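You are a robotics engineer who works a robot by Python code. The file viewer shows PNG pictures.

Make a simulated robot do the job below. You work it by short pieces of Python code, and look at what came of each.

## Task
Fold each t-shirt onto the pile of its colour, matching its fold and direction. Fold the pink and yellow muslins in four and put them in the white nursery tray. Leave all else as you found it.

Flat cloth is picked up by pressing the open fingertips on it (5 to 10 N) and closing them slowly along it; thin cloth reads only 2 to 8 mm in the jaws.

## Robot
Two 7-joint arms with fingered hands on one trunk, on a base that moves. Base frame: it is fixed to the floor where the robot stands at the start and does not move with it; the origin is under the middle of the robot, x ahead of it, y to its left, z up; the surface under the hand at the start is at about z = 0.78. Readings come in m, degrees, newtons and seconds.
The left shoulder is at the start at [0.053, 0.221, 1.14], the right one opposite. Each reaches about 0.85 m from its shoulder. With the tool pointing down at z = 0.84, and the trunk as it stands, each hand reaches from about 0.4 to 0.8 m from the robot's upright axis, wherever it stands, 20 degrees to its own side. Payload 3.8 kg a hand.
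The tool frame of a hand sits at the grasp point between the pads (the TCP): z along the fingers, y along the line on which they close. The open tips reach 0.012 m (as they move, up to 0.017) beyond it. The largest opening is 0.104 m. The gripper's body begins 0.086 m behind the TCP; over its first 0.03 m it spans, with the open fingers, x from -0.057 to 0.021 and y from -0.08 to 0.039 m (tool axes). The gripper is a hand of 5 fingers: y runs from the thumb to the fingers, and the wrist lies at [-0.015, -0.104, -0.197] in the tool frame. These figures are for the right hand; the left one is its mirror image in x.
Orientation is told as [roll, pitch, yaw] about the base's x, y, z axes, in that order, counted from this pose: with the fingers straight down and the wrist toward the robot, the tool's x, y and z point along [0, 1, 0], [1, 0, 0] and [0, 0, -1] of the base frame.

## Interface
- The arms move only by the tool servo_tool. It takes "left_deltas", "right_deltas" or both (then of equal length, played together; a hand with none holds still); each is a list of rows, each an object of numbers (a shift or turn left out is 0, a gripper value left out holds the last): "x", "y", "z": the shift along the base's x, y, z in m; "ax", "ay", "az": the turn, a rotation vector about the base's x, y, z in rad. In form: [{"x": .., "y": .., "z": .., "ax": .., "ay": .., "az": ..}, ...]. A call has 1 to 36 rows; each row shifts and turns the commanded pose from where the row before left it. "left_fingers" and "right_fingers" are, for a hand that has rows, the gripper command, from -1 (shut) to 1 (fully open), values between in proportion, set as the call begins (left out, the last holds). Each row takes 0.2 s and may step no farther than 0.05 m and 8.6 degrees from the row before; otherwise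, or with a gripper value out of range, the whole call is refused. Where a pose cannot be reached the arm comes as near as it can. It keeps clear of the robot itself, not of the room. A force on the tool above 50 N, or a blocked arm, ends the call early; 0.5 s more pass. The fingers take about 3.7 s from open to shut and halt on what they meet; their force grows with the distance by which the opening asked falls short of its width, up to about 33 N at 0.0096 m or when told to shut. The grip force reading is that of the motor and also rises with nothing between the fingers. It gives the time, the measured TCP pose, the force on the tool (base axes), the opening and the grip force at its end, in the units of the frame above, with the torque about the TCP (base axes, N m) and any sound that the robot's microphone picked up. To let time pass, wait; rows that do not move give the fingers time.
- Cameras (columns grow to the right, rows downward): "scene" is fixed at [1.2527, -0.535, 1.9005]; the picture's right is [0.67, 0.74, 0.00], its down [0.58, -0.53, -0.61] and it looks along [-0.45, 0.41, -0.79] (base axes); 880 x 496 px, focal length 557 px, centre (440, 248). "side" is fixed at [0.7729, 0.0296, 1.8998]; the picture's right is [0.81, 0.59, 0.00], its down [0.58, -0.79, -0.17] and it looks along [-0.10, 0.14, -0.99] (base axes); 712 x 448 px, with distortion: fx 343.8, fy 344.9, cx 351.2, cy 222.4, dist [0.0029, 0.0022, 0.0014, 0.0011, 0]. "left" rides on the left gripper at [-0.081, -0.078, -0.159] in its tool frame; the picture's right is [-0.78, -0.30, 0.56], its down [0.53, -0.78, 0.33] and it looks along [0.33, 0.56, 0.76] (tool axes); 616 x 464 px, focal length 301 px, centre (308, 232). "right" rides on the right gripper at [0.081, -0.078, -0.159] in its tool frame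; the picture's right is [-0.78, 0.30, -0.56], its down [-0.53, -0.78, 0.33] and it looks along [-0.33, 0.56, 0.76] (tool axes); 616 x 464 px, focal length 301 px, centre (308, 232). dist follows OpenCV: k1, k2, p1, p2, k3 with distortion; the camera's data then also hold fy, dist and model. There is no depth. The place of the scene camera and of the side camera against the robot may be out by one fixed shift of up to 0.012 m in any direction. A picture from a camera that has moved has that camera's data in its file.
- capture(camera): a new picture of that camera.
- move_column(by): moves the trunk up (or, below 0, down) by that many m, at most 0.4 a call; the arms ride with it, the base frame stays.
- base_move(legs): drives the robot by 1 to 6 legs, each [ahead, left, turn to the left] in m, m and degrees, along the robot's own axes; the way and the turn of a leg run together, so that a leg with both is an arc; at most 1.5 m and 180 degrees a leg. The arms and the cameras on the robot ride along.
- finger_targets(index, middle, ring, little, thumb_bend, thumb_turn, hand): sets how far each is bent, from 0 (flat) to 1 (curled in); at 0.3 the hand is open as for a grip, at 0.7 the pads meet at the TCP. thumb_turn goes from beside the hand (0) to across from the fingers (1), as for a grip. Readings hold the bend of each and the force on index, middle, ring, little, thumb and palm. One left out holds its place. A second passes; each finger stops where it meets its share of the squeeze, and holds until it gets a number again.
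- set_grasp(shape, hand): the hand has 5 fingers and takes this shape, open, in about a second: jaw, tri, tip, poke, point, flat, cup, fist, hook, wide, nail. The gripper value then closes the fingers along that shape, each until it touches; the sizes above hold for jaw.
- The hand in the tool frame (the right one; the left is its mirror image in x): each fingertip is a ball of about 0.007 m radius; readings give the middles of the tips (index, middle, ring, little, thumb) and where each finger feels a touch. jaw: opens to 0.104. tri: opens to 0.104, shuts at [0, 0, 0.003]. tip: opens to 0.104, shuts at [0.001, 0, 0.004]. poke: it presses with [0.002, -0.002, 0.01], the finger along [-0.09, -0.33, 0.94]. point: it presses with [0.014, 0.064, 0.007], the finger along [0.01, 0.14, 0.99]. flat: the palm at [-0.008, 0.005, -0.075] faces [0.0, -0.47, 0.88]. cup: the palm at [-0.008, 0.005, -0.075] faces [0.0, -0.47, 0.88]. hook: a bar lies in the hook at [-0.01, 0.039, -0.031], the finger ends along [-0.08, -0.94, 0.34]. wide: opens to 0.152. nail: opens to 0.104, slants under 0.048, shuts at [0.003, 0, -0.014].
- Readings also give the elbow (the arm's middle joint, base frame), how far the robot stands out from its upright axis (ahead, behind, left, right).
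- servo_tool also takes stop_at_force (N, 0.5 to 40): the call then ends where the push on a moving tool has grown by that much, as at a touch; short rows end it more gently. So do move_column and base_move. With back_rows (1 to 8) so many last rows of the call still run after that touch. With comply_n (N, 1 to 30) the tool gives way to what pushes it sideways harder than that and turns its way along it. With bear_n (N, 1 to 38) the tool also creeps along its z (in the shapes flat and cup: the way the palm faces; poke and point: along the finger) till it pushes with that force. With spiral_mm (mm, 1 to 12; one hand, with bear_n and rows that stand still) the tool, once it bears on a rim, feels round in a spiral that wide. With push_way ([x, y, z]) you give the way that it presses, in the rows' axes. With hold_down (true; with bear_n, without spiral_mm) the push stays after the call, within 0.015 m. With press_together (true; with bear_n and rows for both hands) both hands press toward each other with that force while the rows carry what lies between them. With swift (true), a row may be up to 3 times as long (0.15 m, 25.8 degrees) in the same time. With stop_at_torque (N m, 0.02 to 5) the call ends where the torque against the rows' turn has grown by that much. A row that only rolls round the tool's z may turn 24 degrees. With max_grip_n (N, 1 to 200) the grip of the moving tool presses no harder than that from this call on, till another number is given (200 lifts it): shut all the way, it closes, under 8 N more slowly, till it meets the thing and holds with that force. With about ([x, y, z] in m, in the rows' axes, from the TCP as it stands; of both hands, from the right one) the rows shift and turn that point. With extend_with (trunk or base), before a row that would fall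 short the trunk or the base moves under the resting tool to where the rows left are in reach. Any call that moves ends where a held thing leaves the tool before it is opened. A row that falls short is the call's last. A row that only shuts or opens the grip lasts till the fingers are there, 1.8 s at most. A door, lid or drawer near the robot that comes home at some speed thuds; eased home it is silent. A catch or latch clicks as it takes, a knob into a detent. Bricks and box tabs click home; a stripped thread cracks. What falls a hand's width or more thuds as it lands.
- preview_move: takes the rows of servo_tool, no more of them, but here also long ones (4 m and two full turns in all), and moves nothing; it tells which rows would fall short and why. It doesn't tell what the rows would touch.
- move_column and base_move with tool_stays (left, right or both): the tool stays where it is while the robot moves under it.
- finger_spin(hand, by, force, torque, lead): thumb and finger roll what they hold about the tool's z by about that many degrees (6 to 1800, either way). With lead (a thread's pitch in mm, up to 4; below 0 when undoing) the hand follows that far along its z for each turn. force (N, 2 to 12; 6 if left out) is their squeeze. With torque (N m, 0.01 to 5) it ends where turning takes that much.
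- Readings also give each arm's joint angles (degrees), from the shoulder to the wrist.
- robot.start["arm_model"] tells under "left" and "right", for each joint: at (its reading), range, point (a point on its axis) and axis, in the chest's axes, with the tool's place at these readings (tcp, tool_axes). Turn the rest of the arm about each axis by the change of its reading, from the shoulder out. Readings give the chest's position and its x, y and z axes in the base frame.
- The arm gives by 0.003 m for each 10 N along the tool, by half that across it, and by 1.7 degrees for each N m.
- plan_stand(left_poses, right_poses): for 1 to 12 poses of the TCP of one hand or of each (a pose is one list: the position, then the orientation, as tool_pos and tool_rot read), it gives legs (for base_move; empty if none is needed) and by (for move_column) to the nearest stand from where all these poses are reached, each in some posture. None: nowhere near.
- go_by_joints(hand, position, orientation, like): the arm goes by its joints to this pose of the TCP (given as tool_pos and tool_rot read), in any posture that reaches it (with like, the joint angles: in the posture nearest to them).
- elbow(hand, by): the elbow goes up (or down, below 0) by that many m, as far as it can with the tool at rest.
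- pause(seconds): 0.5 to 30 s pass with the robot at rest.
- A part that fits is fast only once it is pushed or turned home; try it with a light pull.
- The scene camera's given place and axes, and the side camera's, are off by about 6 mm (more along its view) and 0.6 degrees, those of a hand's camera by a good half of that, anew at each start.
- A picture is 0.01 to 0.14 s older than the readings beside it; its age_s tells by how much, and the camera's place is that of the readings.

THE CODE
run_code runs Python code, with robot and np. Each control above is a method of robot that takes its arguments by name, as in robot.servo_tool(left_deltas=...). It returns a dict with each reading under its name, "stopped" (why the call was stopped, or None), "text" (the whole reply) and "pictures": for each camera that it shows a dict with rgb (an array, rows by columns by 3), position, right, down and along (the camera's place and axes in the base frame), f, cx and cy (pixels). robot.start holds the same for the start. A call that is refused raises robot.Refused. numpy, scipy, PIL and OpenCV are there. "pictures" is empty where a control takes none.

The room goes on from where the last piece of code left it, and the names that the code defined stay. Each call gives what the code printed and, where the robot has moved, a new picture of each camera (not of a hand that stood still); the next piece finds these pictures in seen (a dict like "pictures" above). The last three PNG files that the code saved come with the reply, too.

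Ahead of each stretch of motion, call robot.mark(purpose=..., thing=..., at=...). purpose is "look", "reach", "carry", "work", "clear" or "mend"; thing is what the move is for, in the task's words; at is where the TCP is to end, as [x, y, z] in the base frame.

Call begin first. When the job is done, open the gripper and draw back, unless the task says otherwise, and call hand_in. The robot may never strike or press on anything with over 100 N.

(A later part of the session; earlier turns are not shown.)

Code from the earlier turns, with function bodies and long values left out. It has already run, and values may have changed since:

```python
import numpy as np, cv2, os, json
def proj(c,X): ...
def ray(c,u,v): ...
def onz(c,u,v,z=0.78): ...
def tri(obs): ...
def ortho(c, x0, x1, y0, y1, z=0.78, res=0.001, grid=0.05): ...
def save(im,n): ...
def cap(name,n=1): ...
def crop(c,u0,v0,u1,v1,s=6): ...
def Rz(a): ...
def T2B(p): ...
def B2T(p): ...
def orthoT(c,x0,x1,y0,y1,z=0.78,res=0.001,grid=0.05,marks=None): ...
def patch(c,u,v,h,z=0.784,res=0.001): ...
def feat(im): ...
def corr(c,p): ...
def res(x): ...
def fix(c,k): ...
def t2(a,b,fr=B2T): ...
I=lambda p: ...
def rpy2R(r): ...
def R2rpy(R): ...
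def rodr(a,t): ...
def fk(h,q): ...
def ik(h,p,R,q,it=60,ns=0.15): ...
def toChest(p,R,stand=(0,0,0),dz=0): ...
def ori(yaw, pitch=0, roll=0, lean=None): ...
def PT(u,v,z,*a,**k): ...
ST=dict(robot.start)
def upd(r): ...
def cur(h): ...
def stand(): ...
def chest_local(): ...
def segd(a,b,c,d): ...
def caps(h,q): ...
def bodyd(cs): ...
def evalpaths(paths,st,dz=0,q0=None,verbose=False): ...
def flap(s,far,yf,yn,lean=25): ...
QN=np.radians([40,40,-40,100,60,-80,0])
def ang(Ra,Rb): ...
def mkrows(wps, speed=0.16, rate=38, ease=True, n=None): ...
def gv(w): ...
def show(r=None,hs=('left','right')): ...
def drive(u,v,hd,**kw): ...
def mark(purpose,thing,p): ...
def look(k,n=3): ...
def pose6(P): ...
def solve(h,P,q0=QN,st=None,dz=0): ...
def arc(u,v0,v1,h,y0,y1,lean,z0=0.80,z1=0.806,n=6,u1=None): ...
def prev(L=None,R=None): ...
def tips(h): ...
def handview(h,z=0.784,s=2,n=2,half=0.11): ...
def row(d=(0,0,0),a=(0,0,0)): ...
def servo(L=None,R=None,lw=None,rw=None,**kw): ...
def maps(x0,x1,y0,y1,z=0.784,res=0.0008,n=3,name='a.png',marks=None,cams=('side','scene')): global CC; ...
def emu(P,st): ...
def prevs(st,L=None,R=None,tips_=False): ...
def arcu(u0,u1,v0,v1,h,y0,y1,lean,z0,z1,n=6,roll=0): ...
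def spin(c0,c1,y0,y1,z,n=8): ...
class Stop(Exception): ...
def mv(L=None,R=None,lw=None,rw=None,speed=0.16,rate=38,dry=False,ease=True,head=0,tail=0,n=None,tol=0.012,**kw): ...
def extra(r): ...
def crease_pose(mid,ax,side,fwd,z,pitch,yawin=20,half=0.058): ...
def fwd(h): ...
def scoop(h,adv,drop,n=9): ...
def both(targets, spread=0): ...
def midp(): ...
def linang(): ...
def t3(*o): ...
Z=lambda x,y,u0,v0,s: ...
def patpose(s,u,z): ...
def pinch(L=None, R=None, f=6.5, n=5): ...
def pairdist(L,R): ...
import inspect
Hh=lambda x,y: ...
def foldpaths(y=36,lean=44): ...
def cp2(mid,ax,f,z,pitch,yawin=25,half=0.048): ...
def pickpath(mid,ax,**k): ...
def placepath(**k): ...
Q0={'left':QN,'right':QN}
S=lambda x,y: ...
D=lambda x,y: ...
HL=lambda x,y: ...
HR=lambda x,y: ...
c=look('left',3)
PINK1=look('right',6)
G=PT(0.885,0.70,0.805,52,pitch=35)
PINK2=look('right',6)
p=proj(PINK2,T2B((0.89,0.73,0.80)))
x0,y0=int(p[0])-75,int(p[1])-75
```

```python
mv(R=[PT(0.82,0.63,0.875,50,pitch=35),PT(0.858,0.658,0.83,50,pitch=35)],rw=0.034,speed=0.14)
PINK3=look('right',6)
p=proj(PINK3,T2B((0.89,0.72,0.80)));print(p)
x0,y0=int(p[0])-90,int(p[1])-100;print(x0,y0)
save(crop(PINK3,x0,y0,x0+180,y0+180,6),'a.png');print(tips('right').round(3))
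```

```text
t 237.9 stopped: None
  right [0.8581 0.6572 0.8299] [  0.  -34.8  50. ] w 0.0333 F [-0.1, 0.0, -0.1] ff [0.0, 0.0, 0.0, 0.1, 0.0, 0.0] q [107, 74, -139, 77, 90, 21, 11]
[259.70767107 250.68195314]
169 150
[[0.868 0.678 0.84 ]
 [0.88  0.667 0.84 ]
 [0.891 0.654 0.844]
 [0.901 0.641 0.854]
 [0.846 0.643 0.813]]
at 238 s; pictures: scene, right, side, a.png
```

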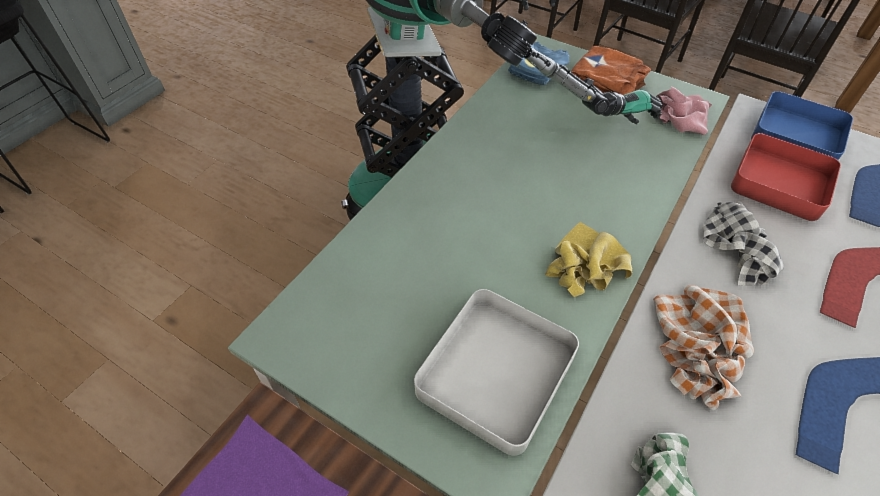

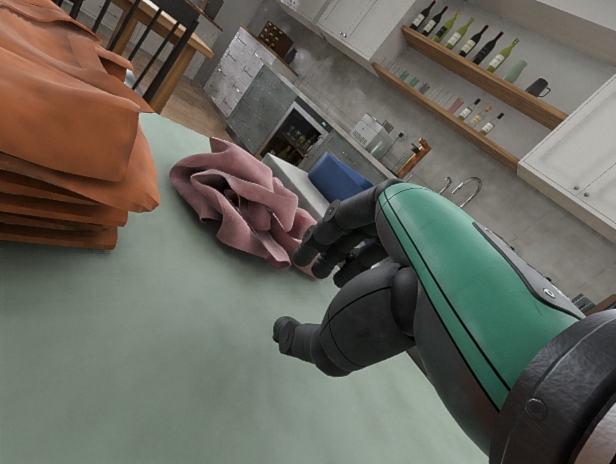

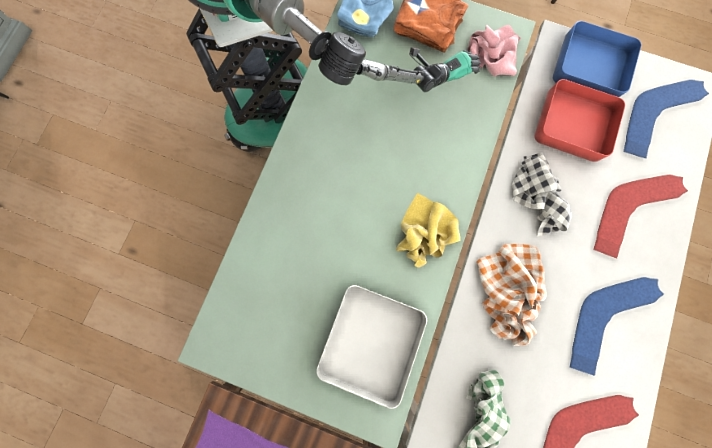

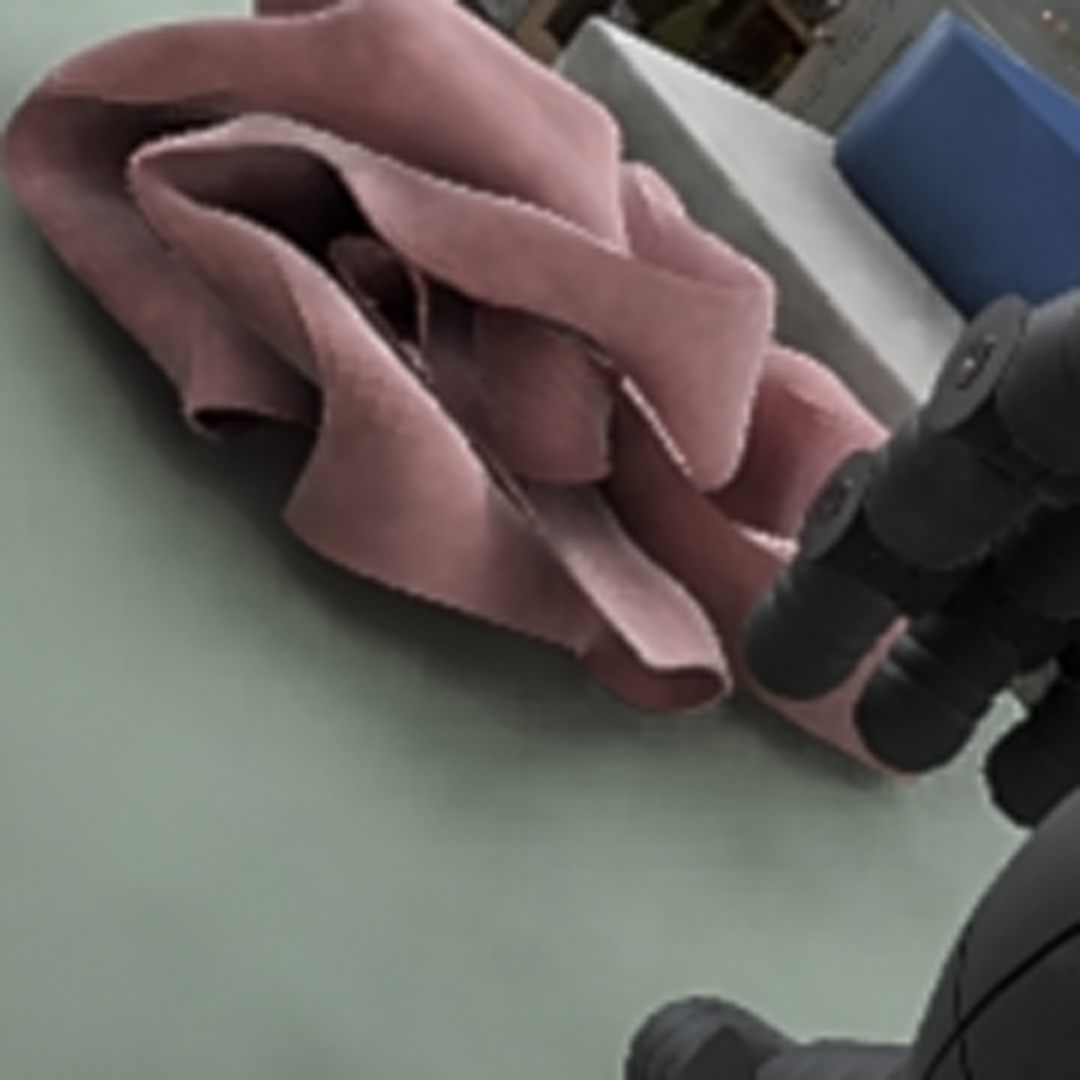

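```python
H1=lambda x,y:(PINK1,*Z(x,y,215,150,10));H2=lambda x,y:(PINK2,*Z(x,y,186,190,7));H3=lambda x,y:(PINK3,*Z(x,y,169,150,6))
print('B');t3(H3(650,666),H2(661,638),H1(555,688));t3(H3(650,666),D(1180,582),S(195,490));t3(H3(650,666),H2(661,638),H1(555,688),D(1180,582),S(195,490))
print('curl');t3(H3(728,688),H2(724,642),H1(666,785));t3(H3(728,688),D(1285,622),S(315,560))
print('lower end');t3(H3(580,655),H2(608,617),H1(535,735))
print('fold tip');t3(H3(285,515),H2(376,520),H1(303,600))
for z in(0.783,0.788):print(B2T(onz(*H3(650,712),z)).round(3),B2T(onz(*H3(580,655),z)).round(3))
```

```text
B
[0.882 0.694 0.815] [[2.6, 0.3], [-0.6, -0.7], [-0.8, 0.3]]
[0.888 0.696 0.806] [[-0.4, 6.4], [0.5, -0.9], [0.1, -0.7]]
[0.887 0.696 0.809] [[2.2, 3.9], [-0.9, 1.2], [-0.5, 3.1], [0.7, -1.4], [0.2, -1.5]]
curl
[0.929 0.708 0.797] [[2.6, 0.8], [-0.7, -1.1], [-0.8, 0.4]]
[0.922 0.703 0.795] [[-0.7, 6.5], [0.4, -0.7], [0.5, -1.0]]
lower end
[0.907 0.718 0.792] [[3.1, 0.7], [-0.9, -0.8], [-1.0, 0.2]]
fold tip
[0.871 0.747 0.787] [[3.9, 1.8], [-0.4, -1.1], [-1.6, -0.2]]
[0.927 0.717 0.783] [0.919 0.729 0.783]
[0.918 0.712 0.788] [0.91  0.723 0.788]
at 238 s; pictures: none, as the robot has not moved
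```

```python
f=np.array([np.cos(np.radians(50)),np.sin(np.radians(50)),0]);G0=np.array([0.8965,0.708,0.812])
R_=ori(50,35)
mv(R=[(G0-0.028*f+[0,0,0.012],R_),(G0-0.009*f+[0,0,0.002],R_),(G0,R_)],speed=0.06)
c2=look('right',4);save(crop(c2,200,200,380,380,6),'a.png');print(tips('right').round(3))
CC={k:look(k,6) for k in('side','scene')}
save(np.hstack([crop(CC['scene'],630,75,720,145,10),crop(CC['side'],445,15,530,85,10)]),'b.png')
```

```text
t 239.8 stopped: None
  right [0.8955 0.7076 0.8127] [ -0.2 -35.1  50. ] w 0.033 F [0.0, -0.8, 2.1] ff [0.1, 0.0, 0.1, 0.1, 2.3, 0.0] q [92, 61, -127, 58, 83, 22, 24]
[[0.905 0.728 0.823]
 [0.918 0.717 0.823]
 [0.929 0.704 0.827]
 [0.938 0.692 0.837]
 [0.885 0.693 0.797]]
at 240 s; pictures: scene, right, side, a.png, b.png
```

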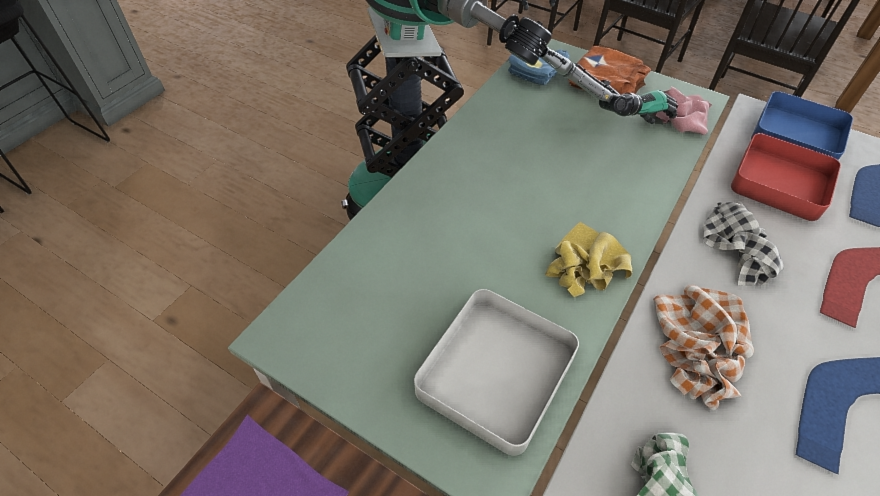

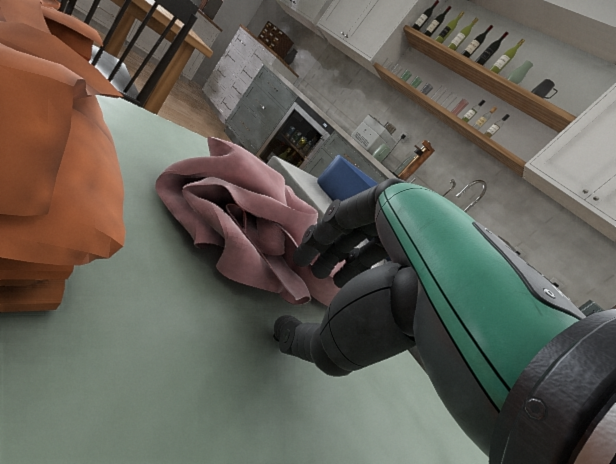

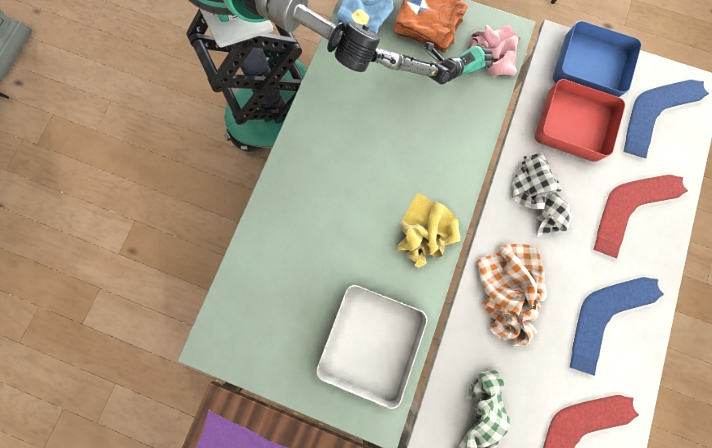

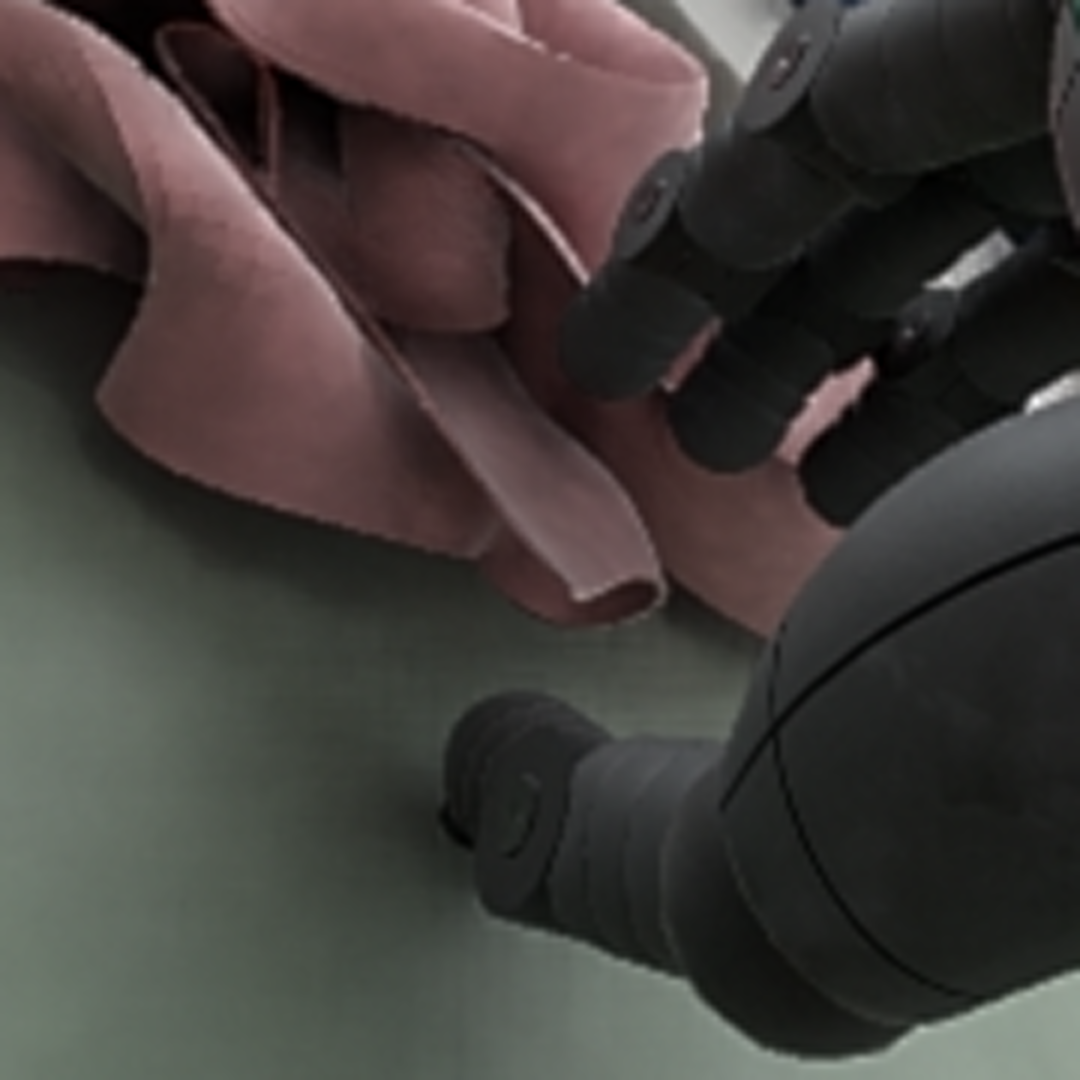

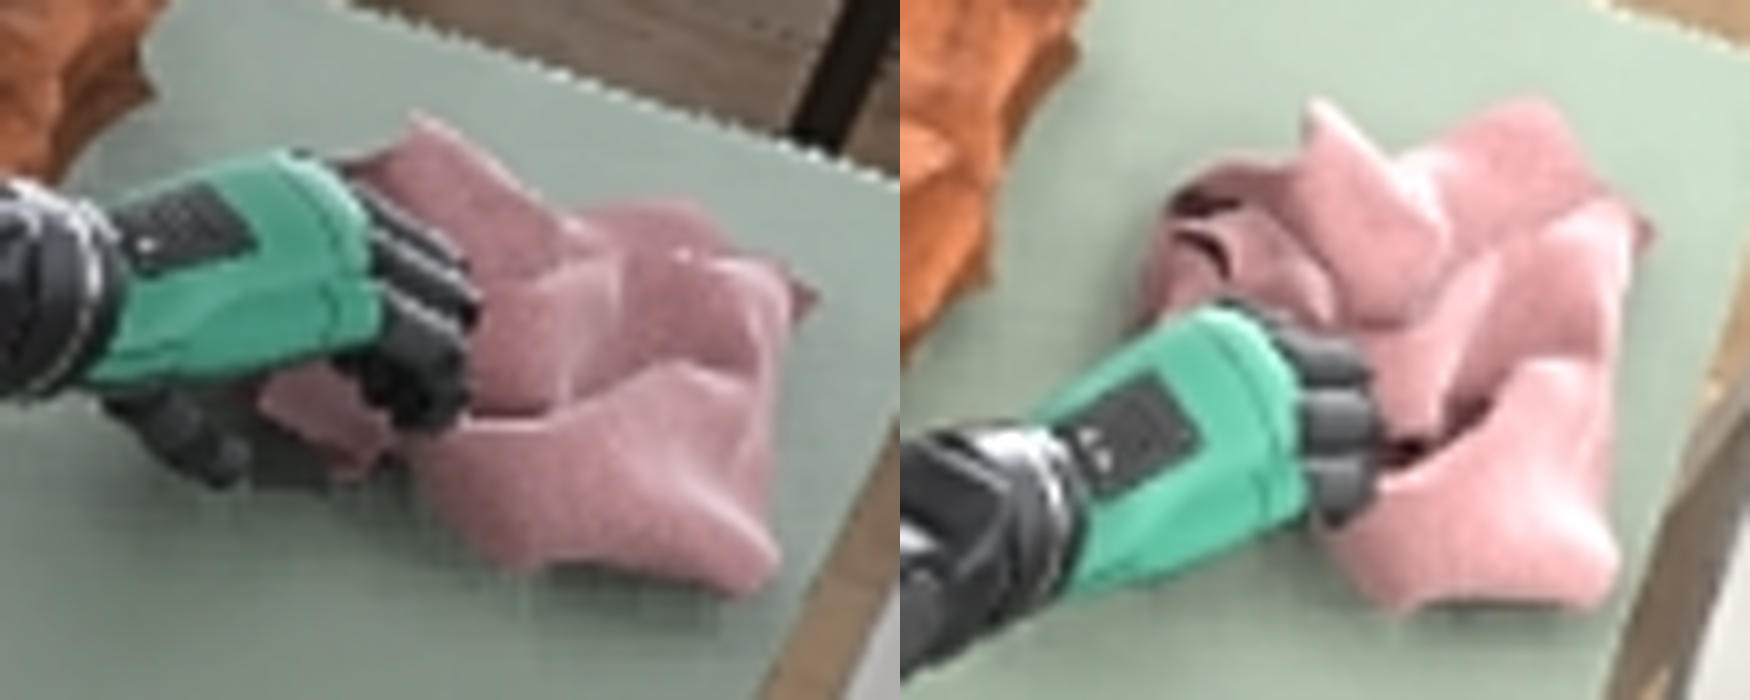

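```python
H4=lambda x,y:(c2,*Z(x,y,200,200,6))
b=t3(H4(578,598),H3(650,666));b=t3(H4(578,598),H3(650,666),H2(661,638));t3(H4(663,595),H3(728,688),H2(724,642))
p,R=cur('right');print('tip in tool',((b-p)@R).round(4))
S2=lambda x,y:(CC['scene'],*Z(x,y,630,75,10))
t3(S2(228,465),H4(520,755));t3(S2(258,405),H4(578,598))
```

```text
[0.891 0.702 0.807] [[0.6, -0.4], [-0.5, 0.3]]
[0.893 0.702 0.806] [[2.2, 0.4], [1.0, 1.2], [-1.8, -1.0]]
[0.928 0.708 0.796] [[1.5, -0.1], [1.2, 1.2], [-1.7, -0.8]]
tip in tool [-0.0022 -0.0086  0.0018]
[0.887 0.691 0.789] [[1.1, -1.2], [-2.5, 7.6]]
[0.887 0.699 0.806] [[0.7, -0.9], [-1.5, 5.2]]
at 240 s; pictures: none, as the robot has not moved
```

```python
rows=[row(f*0.006+[0,0,0.0005]),row(f*0.004+[0,0,-0.001])]+[row((0,0,-0.0016))]*4+[row()]*2
servo(R=rows,rw=0)
p,R=cur('right')
mark('carry','pink muslin',(np.array([0.62,0.22,1.30]),))
mv(R=[(p+[-0.003,-0.004,0.025],R),(p+[-0.012,-0.02,0.07],ori(50,32))],speed=0.1)
c2=look('right',4);save(crop(c2,180,200,400,420,5),'a.png');print(tips('right').round(3))
CC={k:look(k,6) for k in('side','scene')}
save(np.hstack([crop(CC['scene'],630,65,720,145,10),crop(CC['side'],445,10,530,90,10)]),'b.png')
```

```text
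t 241.9 stopped: None
  right [0.9026 0.7159 0.806 ] [ -0.2 -35.1  50. ] w 0.0 F [0.1, 0.5, 0.8] ff [0.0, 0.1, 0.0, 0.1, 0.0, 0.1] q [88, 58, -124, 54, 79, 22, 28]
t 243.5 stopped: None
  right [0.8904 0.6945 0.8748] [ -0.  -32.2  49.8] w 0.0 F [-0.1, 0.4, -0.2] ff [0.1, 0.0, 0.0, 0.0, 0.0, 0.1] q [105, 70, -128, 70, 66, 10, 36]
[[0.891 0.707 0.874]
 [0.896 0.685 0.87 ]
 [0.911 0.677 0.874]
 [0.92  0.663 0.887]
 [0.892 0.695 0.873]]
at 244 s; pictures: scene, right, side, a.png, b.png
```

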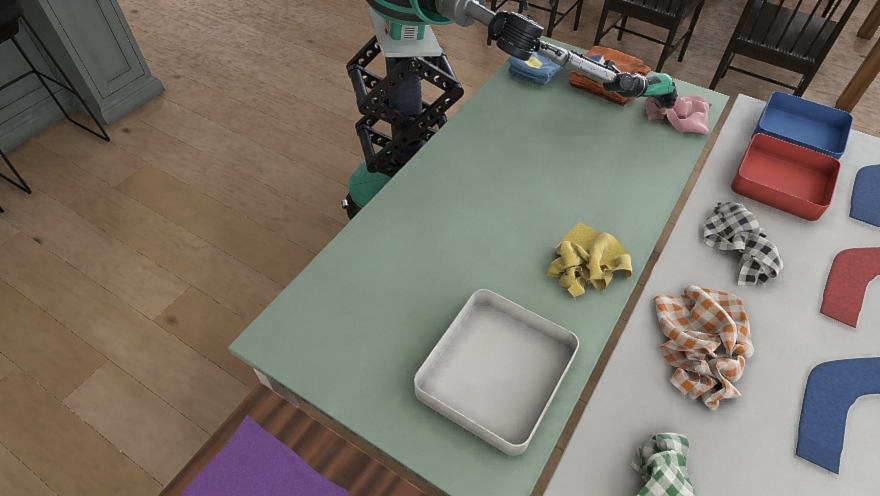

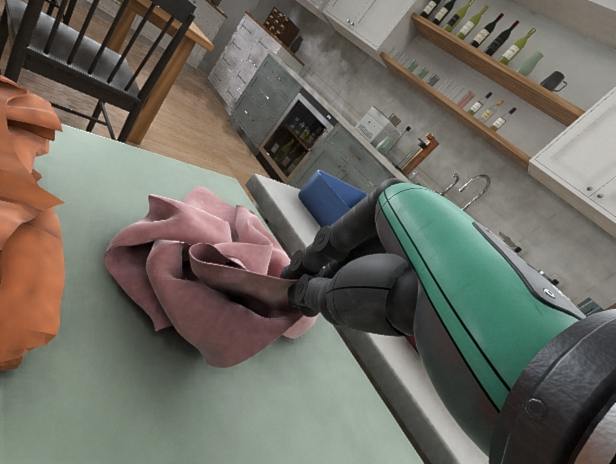

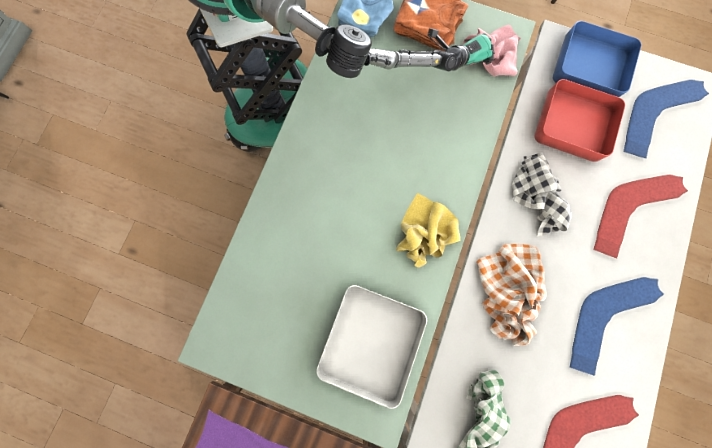

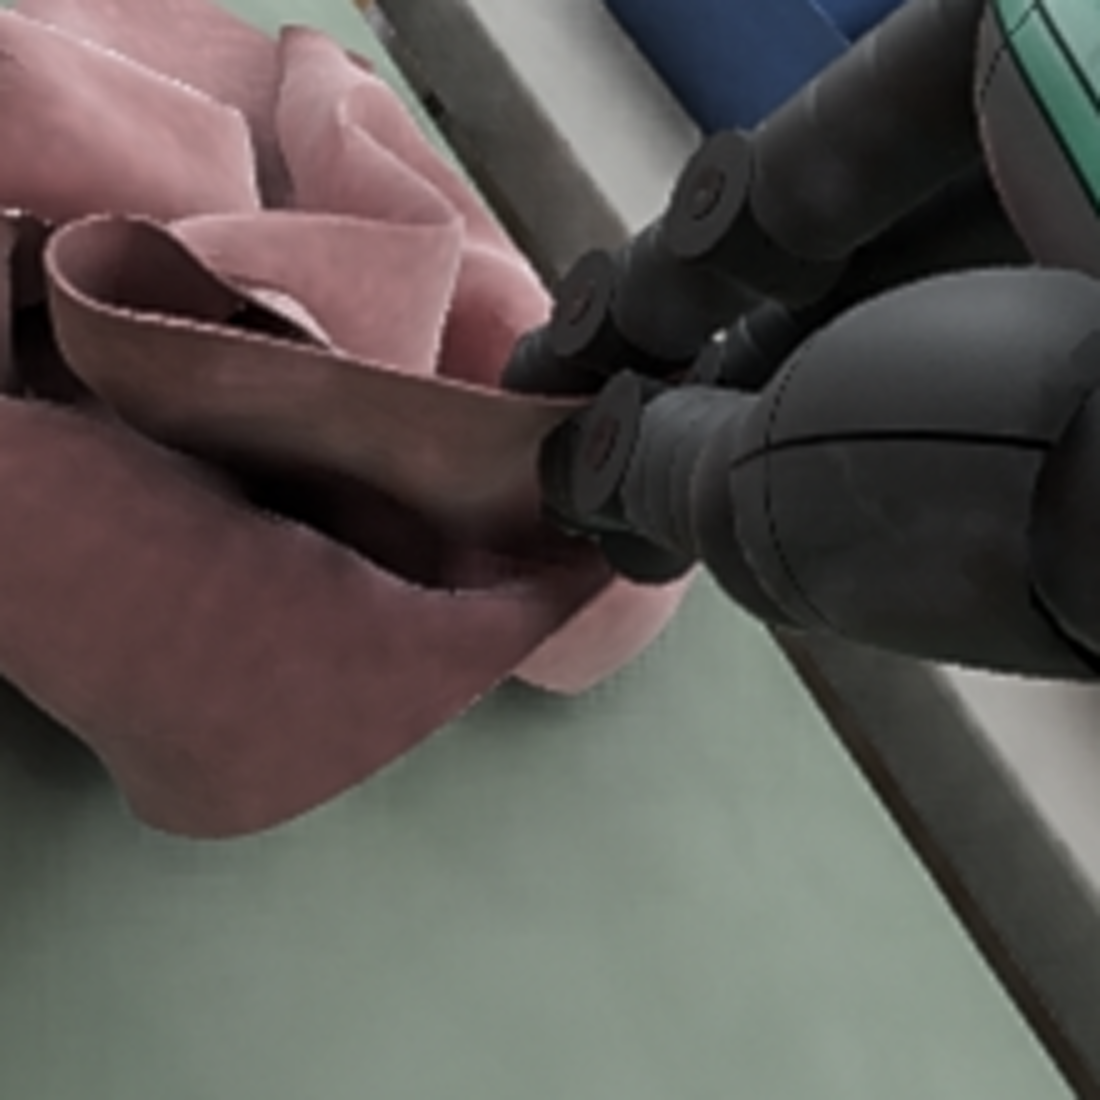

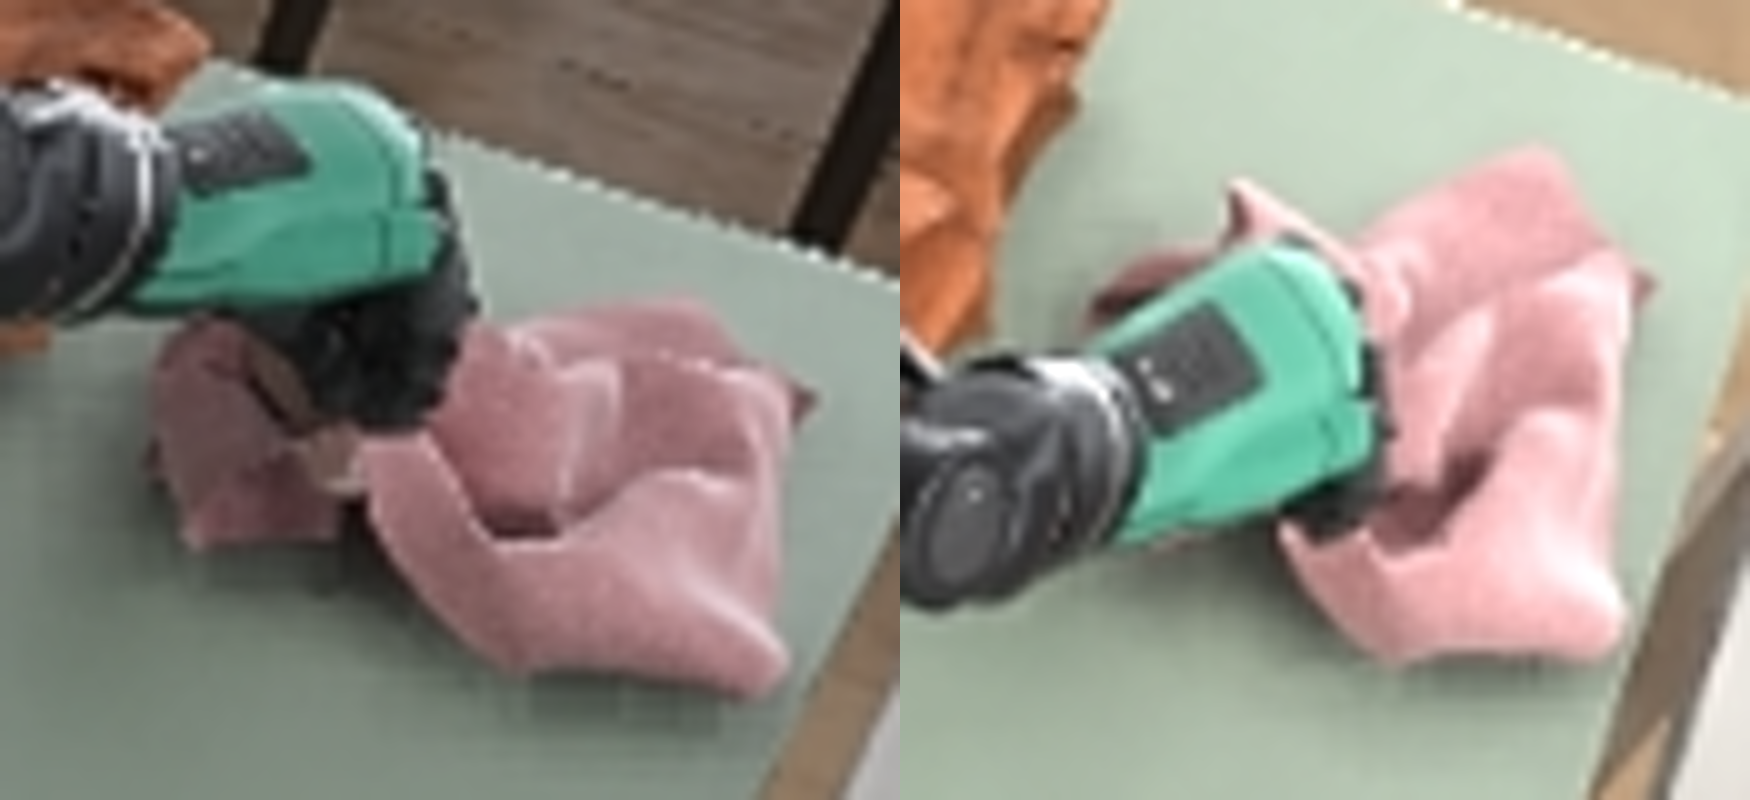

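```python
Rw=[PT(0.885,0.68,1.0,48,pitch=32),PT(0.85,0.61,1.14,45,pitch=32),PT(0.77,0.48,1.24,40,pitch=34),PT(0.68,0.36,1.28,36,pitch=35)]
Lw=[PT(0.34,0.91,0.97,27,pitch=15),PT(0.28,0.97,0.99,19,pitch=20),PT(0.22,1.03,1.01,10,pitch=25),PT(0.17,1.07,1.02,3,pitch=30)]
print(evalpaths({'right':Rw,'left':Lw},stand(),verbose=True))
print(evalpaths({'right':Rw[-1:]},(0.05,0.28,0),q0=Q0,verbose=True))
mv(L=Lw,R=Rw,dry=True)
```

```text
right [0.885 0.68  1.   ] [ 169.   89. -146.   94.  -83.   14.  171.] 0.23
right [0.85 0.61 1.14] [ 141.   93. -112.   92.  -94.   42.  171.] 0.052
right [0.77 0.48 1.24] [141. 108. -84. 104. -95.  67. 171.] 0.048
right [0.68 0.36 1.28] [132. 119. -57. 107. -85.  82. 171.] 0.03
left [0.34 0.91 0.97] [ 64.  45. -59. 137.  32. -83.  57.] 0.0
left [0.28 0.97 0.99] [ 57.  72. -47. 142.  48. -55.  44.] 0.0
left [0.22 1.03 1.01] [ 51.  98. -44. 135.  90. -23.   5.] 0.0
left [0.17 1.07 1.02] [ 75. 104. -70. 126. 142. -28. -54.] 0.0
{'mg': 1, 'er': np.float64(0.23), 'body': np.float64(0.123), 'arms': np.float64(0.258), 'elb': np.float64(1.02)}
right [0.68 0.36 1.28] [ 99.  10. -45.  77.  50. -66.  21.] 0.0
{'mg': 33, 'er': np.float64(0.0), 'body': np.float64(0.213), 'arms': 9, 'elb': np.float64(1.16)}
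rows 21 right hand would fall short: row 6, 7, 9, 10, 11, 12 (row 6: joint 3, 7 at its end (1 is at the shoulder); short by 0.011 m and 1.0 degrees; another posture of the arm reaches the last pose; with extend_with the robot looks for a place from which the rows are in reach)
at 244 s; pictures: scene, side
```

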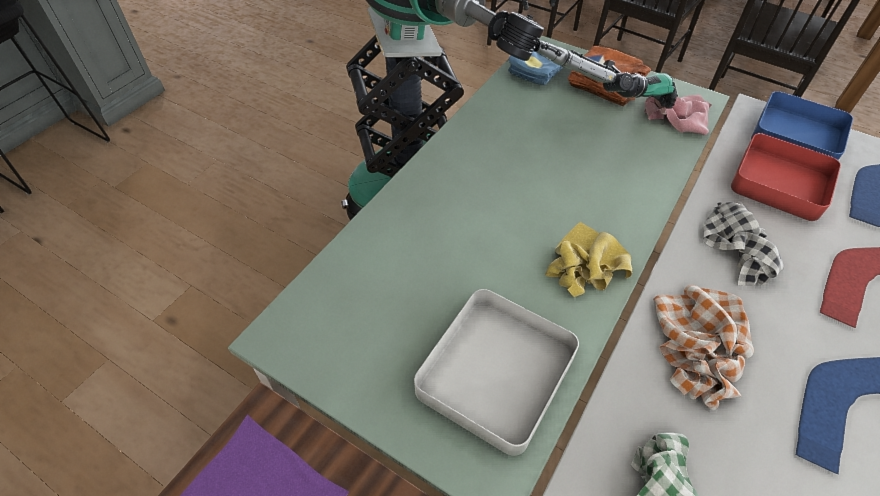

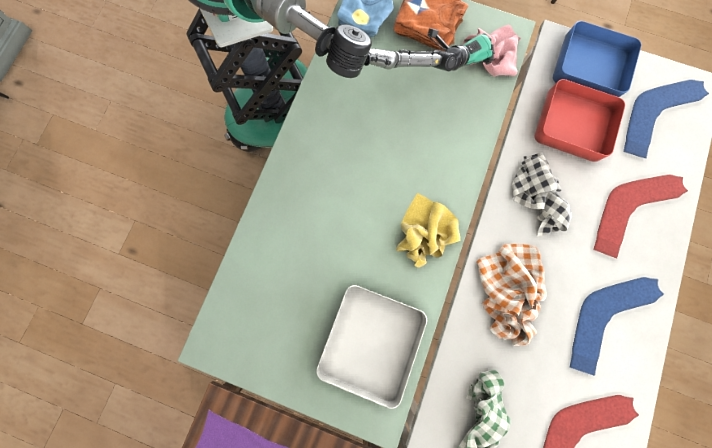

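```python
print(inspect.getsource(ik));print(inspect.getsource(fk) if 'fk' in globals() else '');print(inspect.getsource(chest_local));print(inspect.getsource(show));print(np.degrees(QN))
```

```text
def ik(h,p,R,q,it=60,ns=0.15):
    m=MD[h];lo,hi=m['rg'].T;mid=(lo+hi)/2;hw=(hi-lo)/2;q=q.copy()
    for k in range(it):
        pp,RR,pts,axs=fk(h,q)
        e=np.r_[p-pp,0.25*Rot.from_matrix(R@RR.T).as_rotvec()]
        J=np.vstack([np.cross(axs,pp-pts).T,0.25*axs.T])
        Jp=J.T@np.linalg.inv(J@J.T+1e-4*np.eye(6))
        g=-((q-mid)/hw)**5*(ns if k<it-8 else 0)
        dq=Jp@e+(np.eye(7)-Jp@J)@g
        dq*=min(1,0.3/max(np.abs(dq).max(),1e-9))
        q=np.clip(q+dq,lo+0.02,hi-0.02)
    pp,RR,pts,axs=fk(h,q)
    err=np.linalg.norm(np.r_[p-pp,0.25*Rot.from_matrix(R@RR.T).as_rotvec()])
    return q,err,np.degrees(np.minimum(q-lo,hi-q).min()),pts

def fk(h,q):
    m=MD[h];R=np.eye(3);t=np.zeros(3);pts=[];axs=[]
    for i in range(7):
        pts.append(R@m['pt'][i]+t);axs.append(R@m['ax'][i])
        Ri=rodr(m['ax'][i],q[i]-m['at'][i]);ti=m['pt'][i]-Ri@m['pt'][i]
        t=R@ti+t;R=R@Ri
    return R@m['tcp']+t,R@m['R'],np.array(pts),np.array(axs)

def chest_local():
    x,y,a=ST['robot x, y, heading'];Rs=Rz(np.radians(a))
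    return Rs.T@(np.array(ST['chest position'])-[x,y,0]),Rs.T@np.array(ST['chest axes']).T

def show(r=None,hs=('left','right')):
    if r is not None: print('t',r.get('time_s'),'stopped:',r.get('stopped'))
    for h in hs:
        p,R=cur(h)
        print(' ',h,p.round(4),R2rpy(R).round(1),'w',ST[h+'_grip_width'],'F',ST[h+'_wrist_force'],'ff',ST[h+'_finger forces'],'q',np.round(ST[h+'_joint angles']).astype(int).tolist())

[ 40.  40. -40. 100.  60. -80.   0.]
at 244 s; pictures: none, as the robot has not moved
```

```python
def fkT(h,qd,st=None):
    st=stand() if st is None else st;cp,cR=chest_local();Rs=Rz(np.radians(st[2]))
    p,R,pts,_=fk(h,np.radians(qd))
    W=lambda x:Rs@(cR@x+cp)+[st[0],st[1],0]
    return W(p),Rs@cR@R,W(pts[3])
def jpath(h,qs,n=4):
    q0=np.array(ST[h+'_joint angles']);qs=[q0]+[np.array(q,float) for q in qs]
    p0,R0_,_=fkT(h,q0);pc,Rc=cur(h);out=[]
    for a,b in zip(qs[:-1],qs[1:]):
        for f in np.linspace(0,1,n+1)[1:]:
            p,R,e=fkT(h,a+(b-a)*f);out.append((p+pc-p0,R@R0_.T@Rc))
    return out
q1,e,m=solve('right',PT(0.87,0.66,1.03,50,pitch=15),q0=np.radians([100,70,-100,70,70,-20,20]));print(q1.round(),e)
q2,e,m=solve('right',PT(0.80,0.52,1.22,48,pitch=20),q0=np.radians(q1));print(q2.round(),e)
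q3,e,m=solve('right',PT(0.69,0.38,1.28,42,pitch=25),q0=np.radians(q2));print(q3.round(),e)
Rw=jpath('right',[q1,q2,q3],3)
for P in Rw: print(P[0].round(3),R2rpy(P[1]).round())
l0=cur('left')
Lw=[PT(*(np.array([0.385,0.852,0.95])*(1-f)+np.array([0.14,1.10,1.02])*f),34+(-8-34)*f,pitch=10+10*f) for f in np.linspace(0,1,10)[1:]]
print(evalpaths({'right':Rw,'left':Lw},stand(),verbose=True))
mv(L=Lw,R=Rw,dry=True)
```

```text
[ 90.  77. -70.  75.  90. -49.  -7.] 3.4132775594916166e-16
[ 98.  93. -49.  86.  94. -74.  -7.] 2.465032593171485e-16
[105. 117. -42.  98. 106. -82.  -7.] 2.575089109133454e-16
[0.91  0.691 0.92 ] [ -2. -28.  44.]
[0.902 0.679 0.97 ] [ -1. -21.  43.]
[0.87  0.659 1.029] [ -0. -15.  50.]
[0.857 0.618 1.099] [  1. -17.  49.]
[0.834 0.571 1.163] [  1. -18.  48.]
[0.8   0.519 1.219] [ -0. -20.  48.]
[0.769 0.468 1.247] [  0. -22.  46.]
[0.732 0.421 1.267] [  0. -24.  44.]
[0.69  0.379 1.279] [ -0. -25.  42.]
right [0.91  0.691 0.92 ] [ 89.  73. -94.  72.  73. -13.  18.] 0.0
right [0.902 0.679 0.97 ] [ 96.  75. -90.  73.  82. -29.   8.] 0.0
right [0.87  0.659 1.029] [100.  78. -83.  75.  93. -47.  -6.] 0.0
right [0.857 0.618 1.099] [104.  83. -76.  79.  93. -56.  -7.] 0.0
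right [0.834 0.571 1.163] [108.  88. -70.  82.  93. -65.  -7.] 0.0
right [0.8   0.519 1.219] [112.  93. -62.  86.  93. -74.  -7.] 0.0
right [0.769 0.468 1.247] [113. 100. -57.  90.  95. -79.  -7.] 0.0
right [0.732 0.421 1.267] [113. 106. -51.  94.  98. -83.  -6.] 0.0
right [0.69  0.379 1.279] [113. 114. -45.  98. 102. -86.  -6.] 0.0
left [0.358 0.88  0.958] [ 70.  37. -66. 133.  32. -89.  63.] 0.0
left [0.331 0.907 0.966] [ 70.  48. -63. 137.  38. -80.  57.] 0.0
left [0.303 0.935 0.973] [ 68.  60. -59. 139.  46. -68.  49.] 0.0
left [0.276 0.962 0.981] [ 67.  72. -56. 139.  57. -56.  38.] 0.0
left [0.249 0.99  0.989] [ 65.  82. -54. 137.  71. -45.  23.] 0.0
left [0.222 1.017 0.997] [ 64.  90. -53. 133.  91. -39.   2.] 0.0
left [0.194 1.045 1.004] [ 65.  95. -54. 127. 112. -38. -23.] 0.0
left [0.167 1.072 1.012] [ 68.  97. -57. 120. 129. -43. -43.] 0.0
left [0.14 1.1  1.02] [ 72.  97. -60. 111. 138. -52. -56.] 0.0
{'mg': 5, 'er': np.float64(0.0), 'body': np.float64(0.111), 'arms': np.float64(0.232), 'elb': np.float64(1.03)}
rows 21 every row is in reach
at 244 s; pictures: scene, side
```

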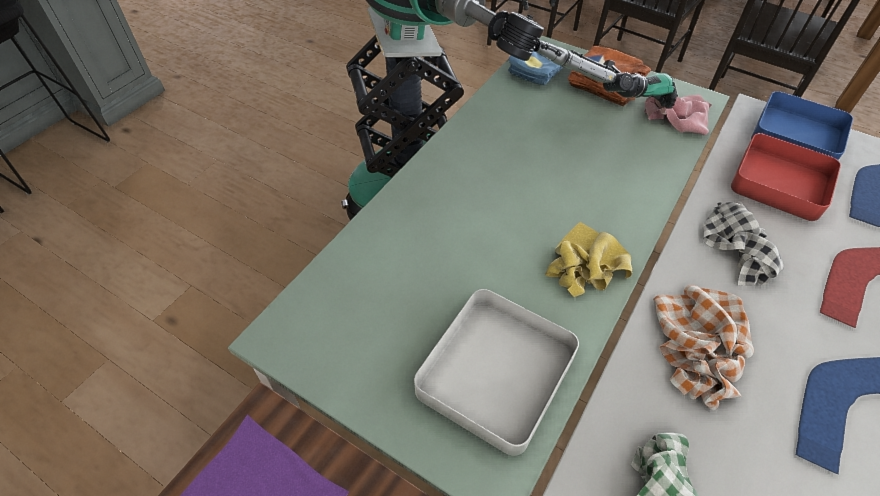

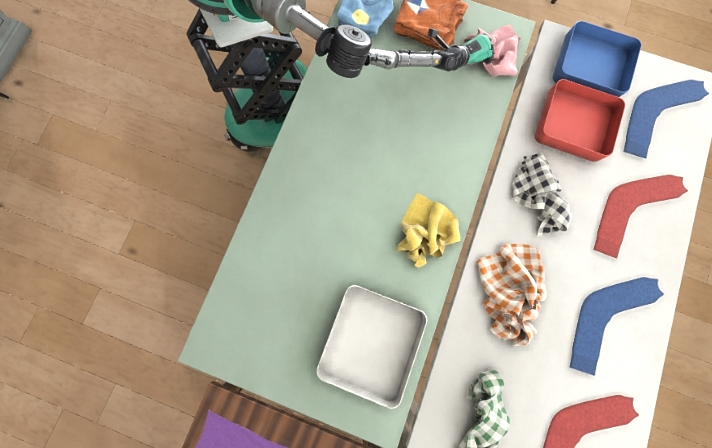

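```python
Lw=[PT(*(np.array([0.385,0.852,0.95])*(1-f)+np.array([0.14,1.10,1.0])*f),34+(5-34)*f,pitch=10+3*f) for f in np.linspace(0,1,10)[1:]]
mark('carry','pink muslin',Rw[-1])
mv(L=Lw,R=Rw,lw=0.04,speed=0.18)
CC={k:look(k,3) for k in('side','scene')}
c2=look('right',2);save(cv2.resize(c2['rgb'],None,fx=2,fy=2,interpolation=cv2.INTER_CUBIC),'a.png')
```

```text
t 248.5 stopped: None
  left [0.1401 1.1004 0.9998] [  0.2 -13.    5.2] w 0.0403 F [-0.3, -0.5, -0.2] ff [0.0, 0.0, 0.0, 0.0, 0.0, 0.0] q [45, 104, -37, 119, 126, -40, -36]
  right [0.6902 0.3801 1.2796] [ -0.1 -24.8  42.3] w 0.0 F [0.1, -0.1, -0.1] ff [0.0, 0.0, 0.0, 0.0, 0.0, 0.0] q [148, 106, -68, 98, 90, -99, -5]
at 249 s; pictures: scene, right, left, side, a.png
```

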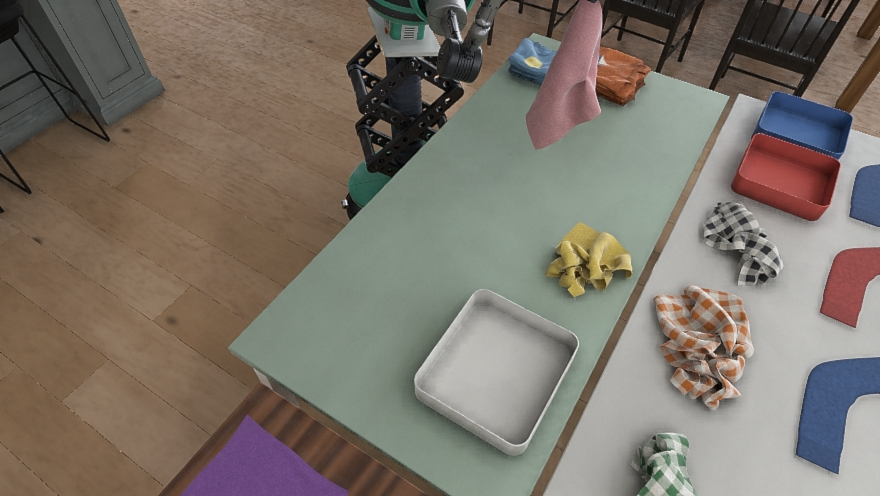

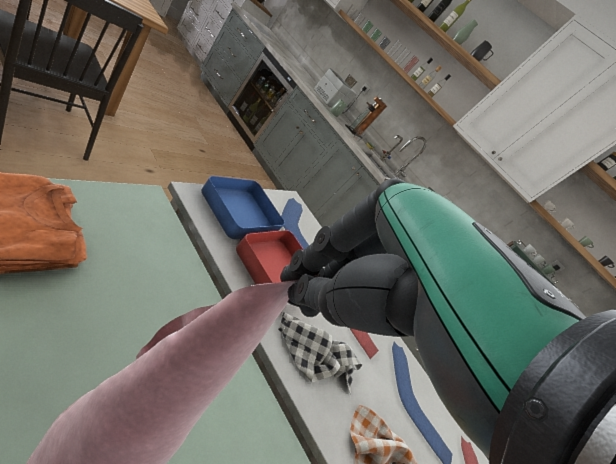

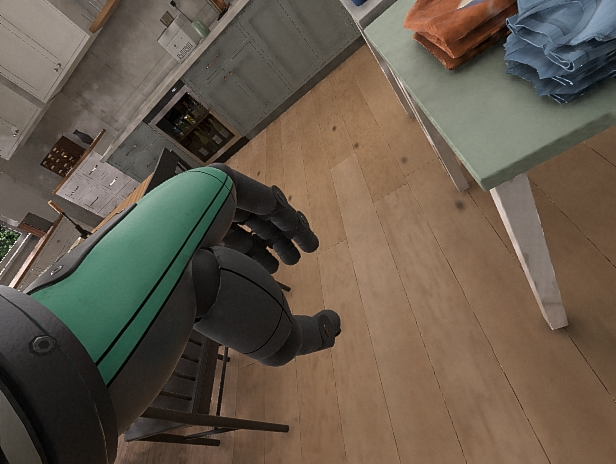

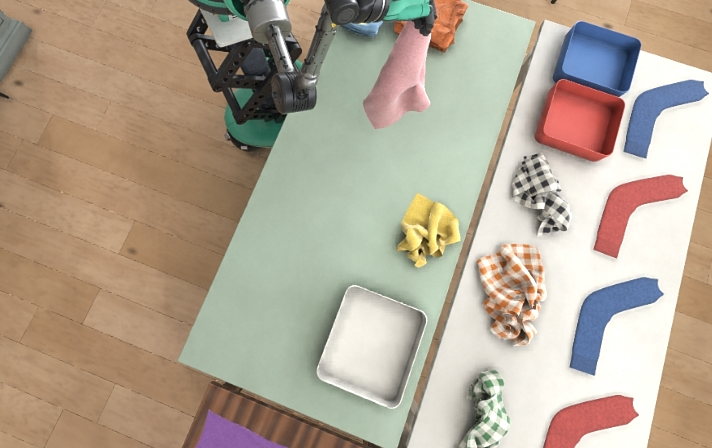

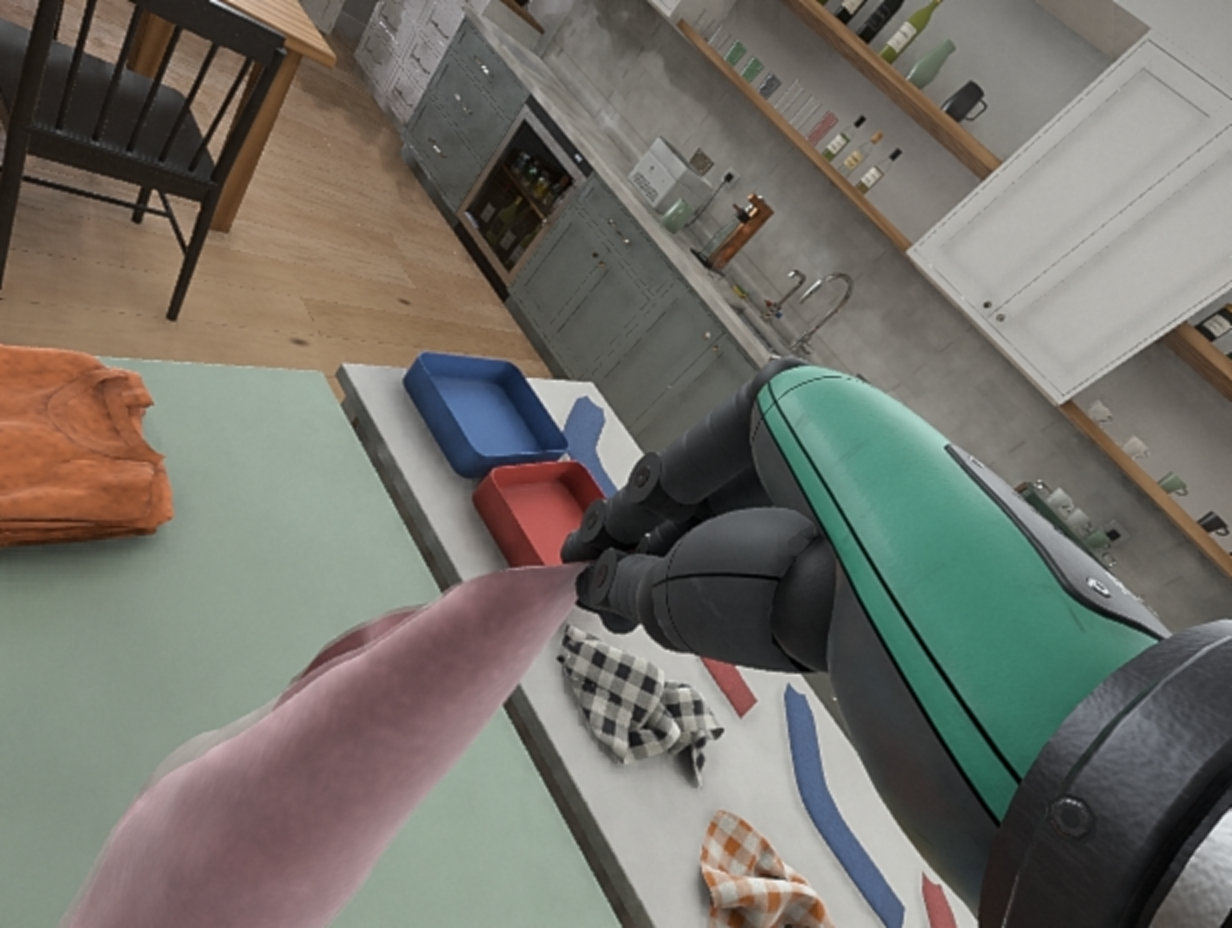

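```python
print(evalpaths({'right':[cur('right')]},(0.025,0.28,0),q0=Q0,verbose=True))
mark('reach','pink muslin second corner',(np.array([0.66,0.42,0.94]),))
drive(0.025,0.28,0,tool_stays='right')
def allcams(n=3):
    global CC
    CC={k:look(k,n) for k in('side','scene','left','right')}
allcams()
save(np.hstack([crop(CC['scene'],500,0,660,180,5),crop(CC['side'],330,0,490,180,5)]),'a.png')
save(cv2.resize(CC['left']['rgb'],None,fx=2,fy=2,interpolation=cv2.INTER_CUBIC),'b.png')
```

```text
right [0.69 0.38 1.28] [111.  -3. -46.  44.  65. -66.  -0.] 0.0
{'mg': 20, 'er': np.float64(0.0), 'body': np.float64(0.167), 'arms': 9, 'elb': np.float64(1.22)}
stand [ 0.02   0.275 -0.65 ]
t 257.0 stopped: None
  left [0.4813 0.5863 1.    ] [  0.2 -13.  -43.3] w 0.0403 F [-0.3, -0.3, -0.5] ff [0.0, 0.0, 0.1, 0.1, 0.0, 0.0] q [45, 104, -37, 119, 126, -40, -36]
  right [0.6912 0.3767 1.28  ] [  0.2 -24.8  41.3] w 0.0 F [-0.1, 0.4, -0.4] ff [0.1, 0.1, 0.1, 0.0, 0.0, 0.0] q [124, 4, -81, 44, 99, -54, 3]
at 257 s; pictures: scene, right, left, side, a.png, b.png
```

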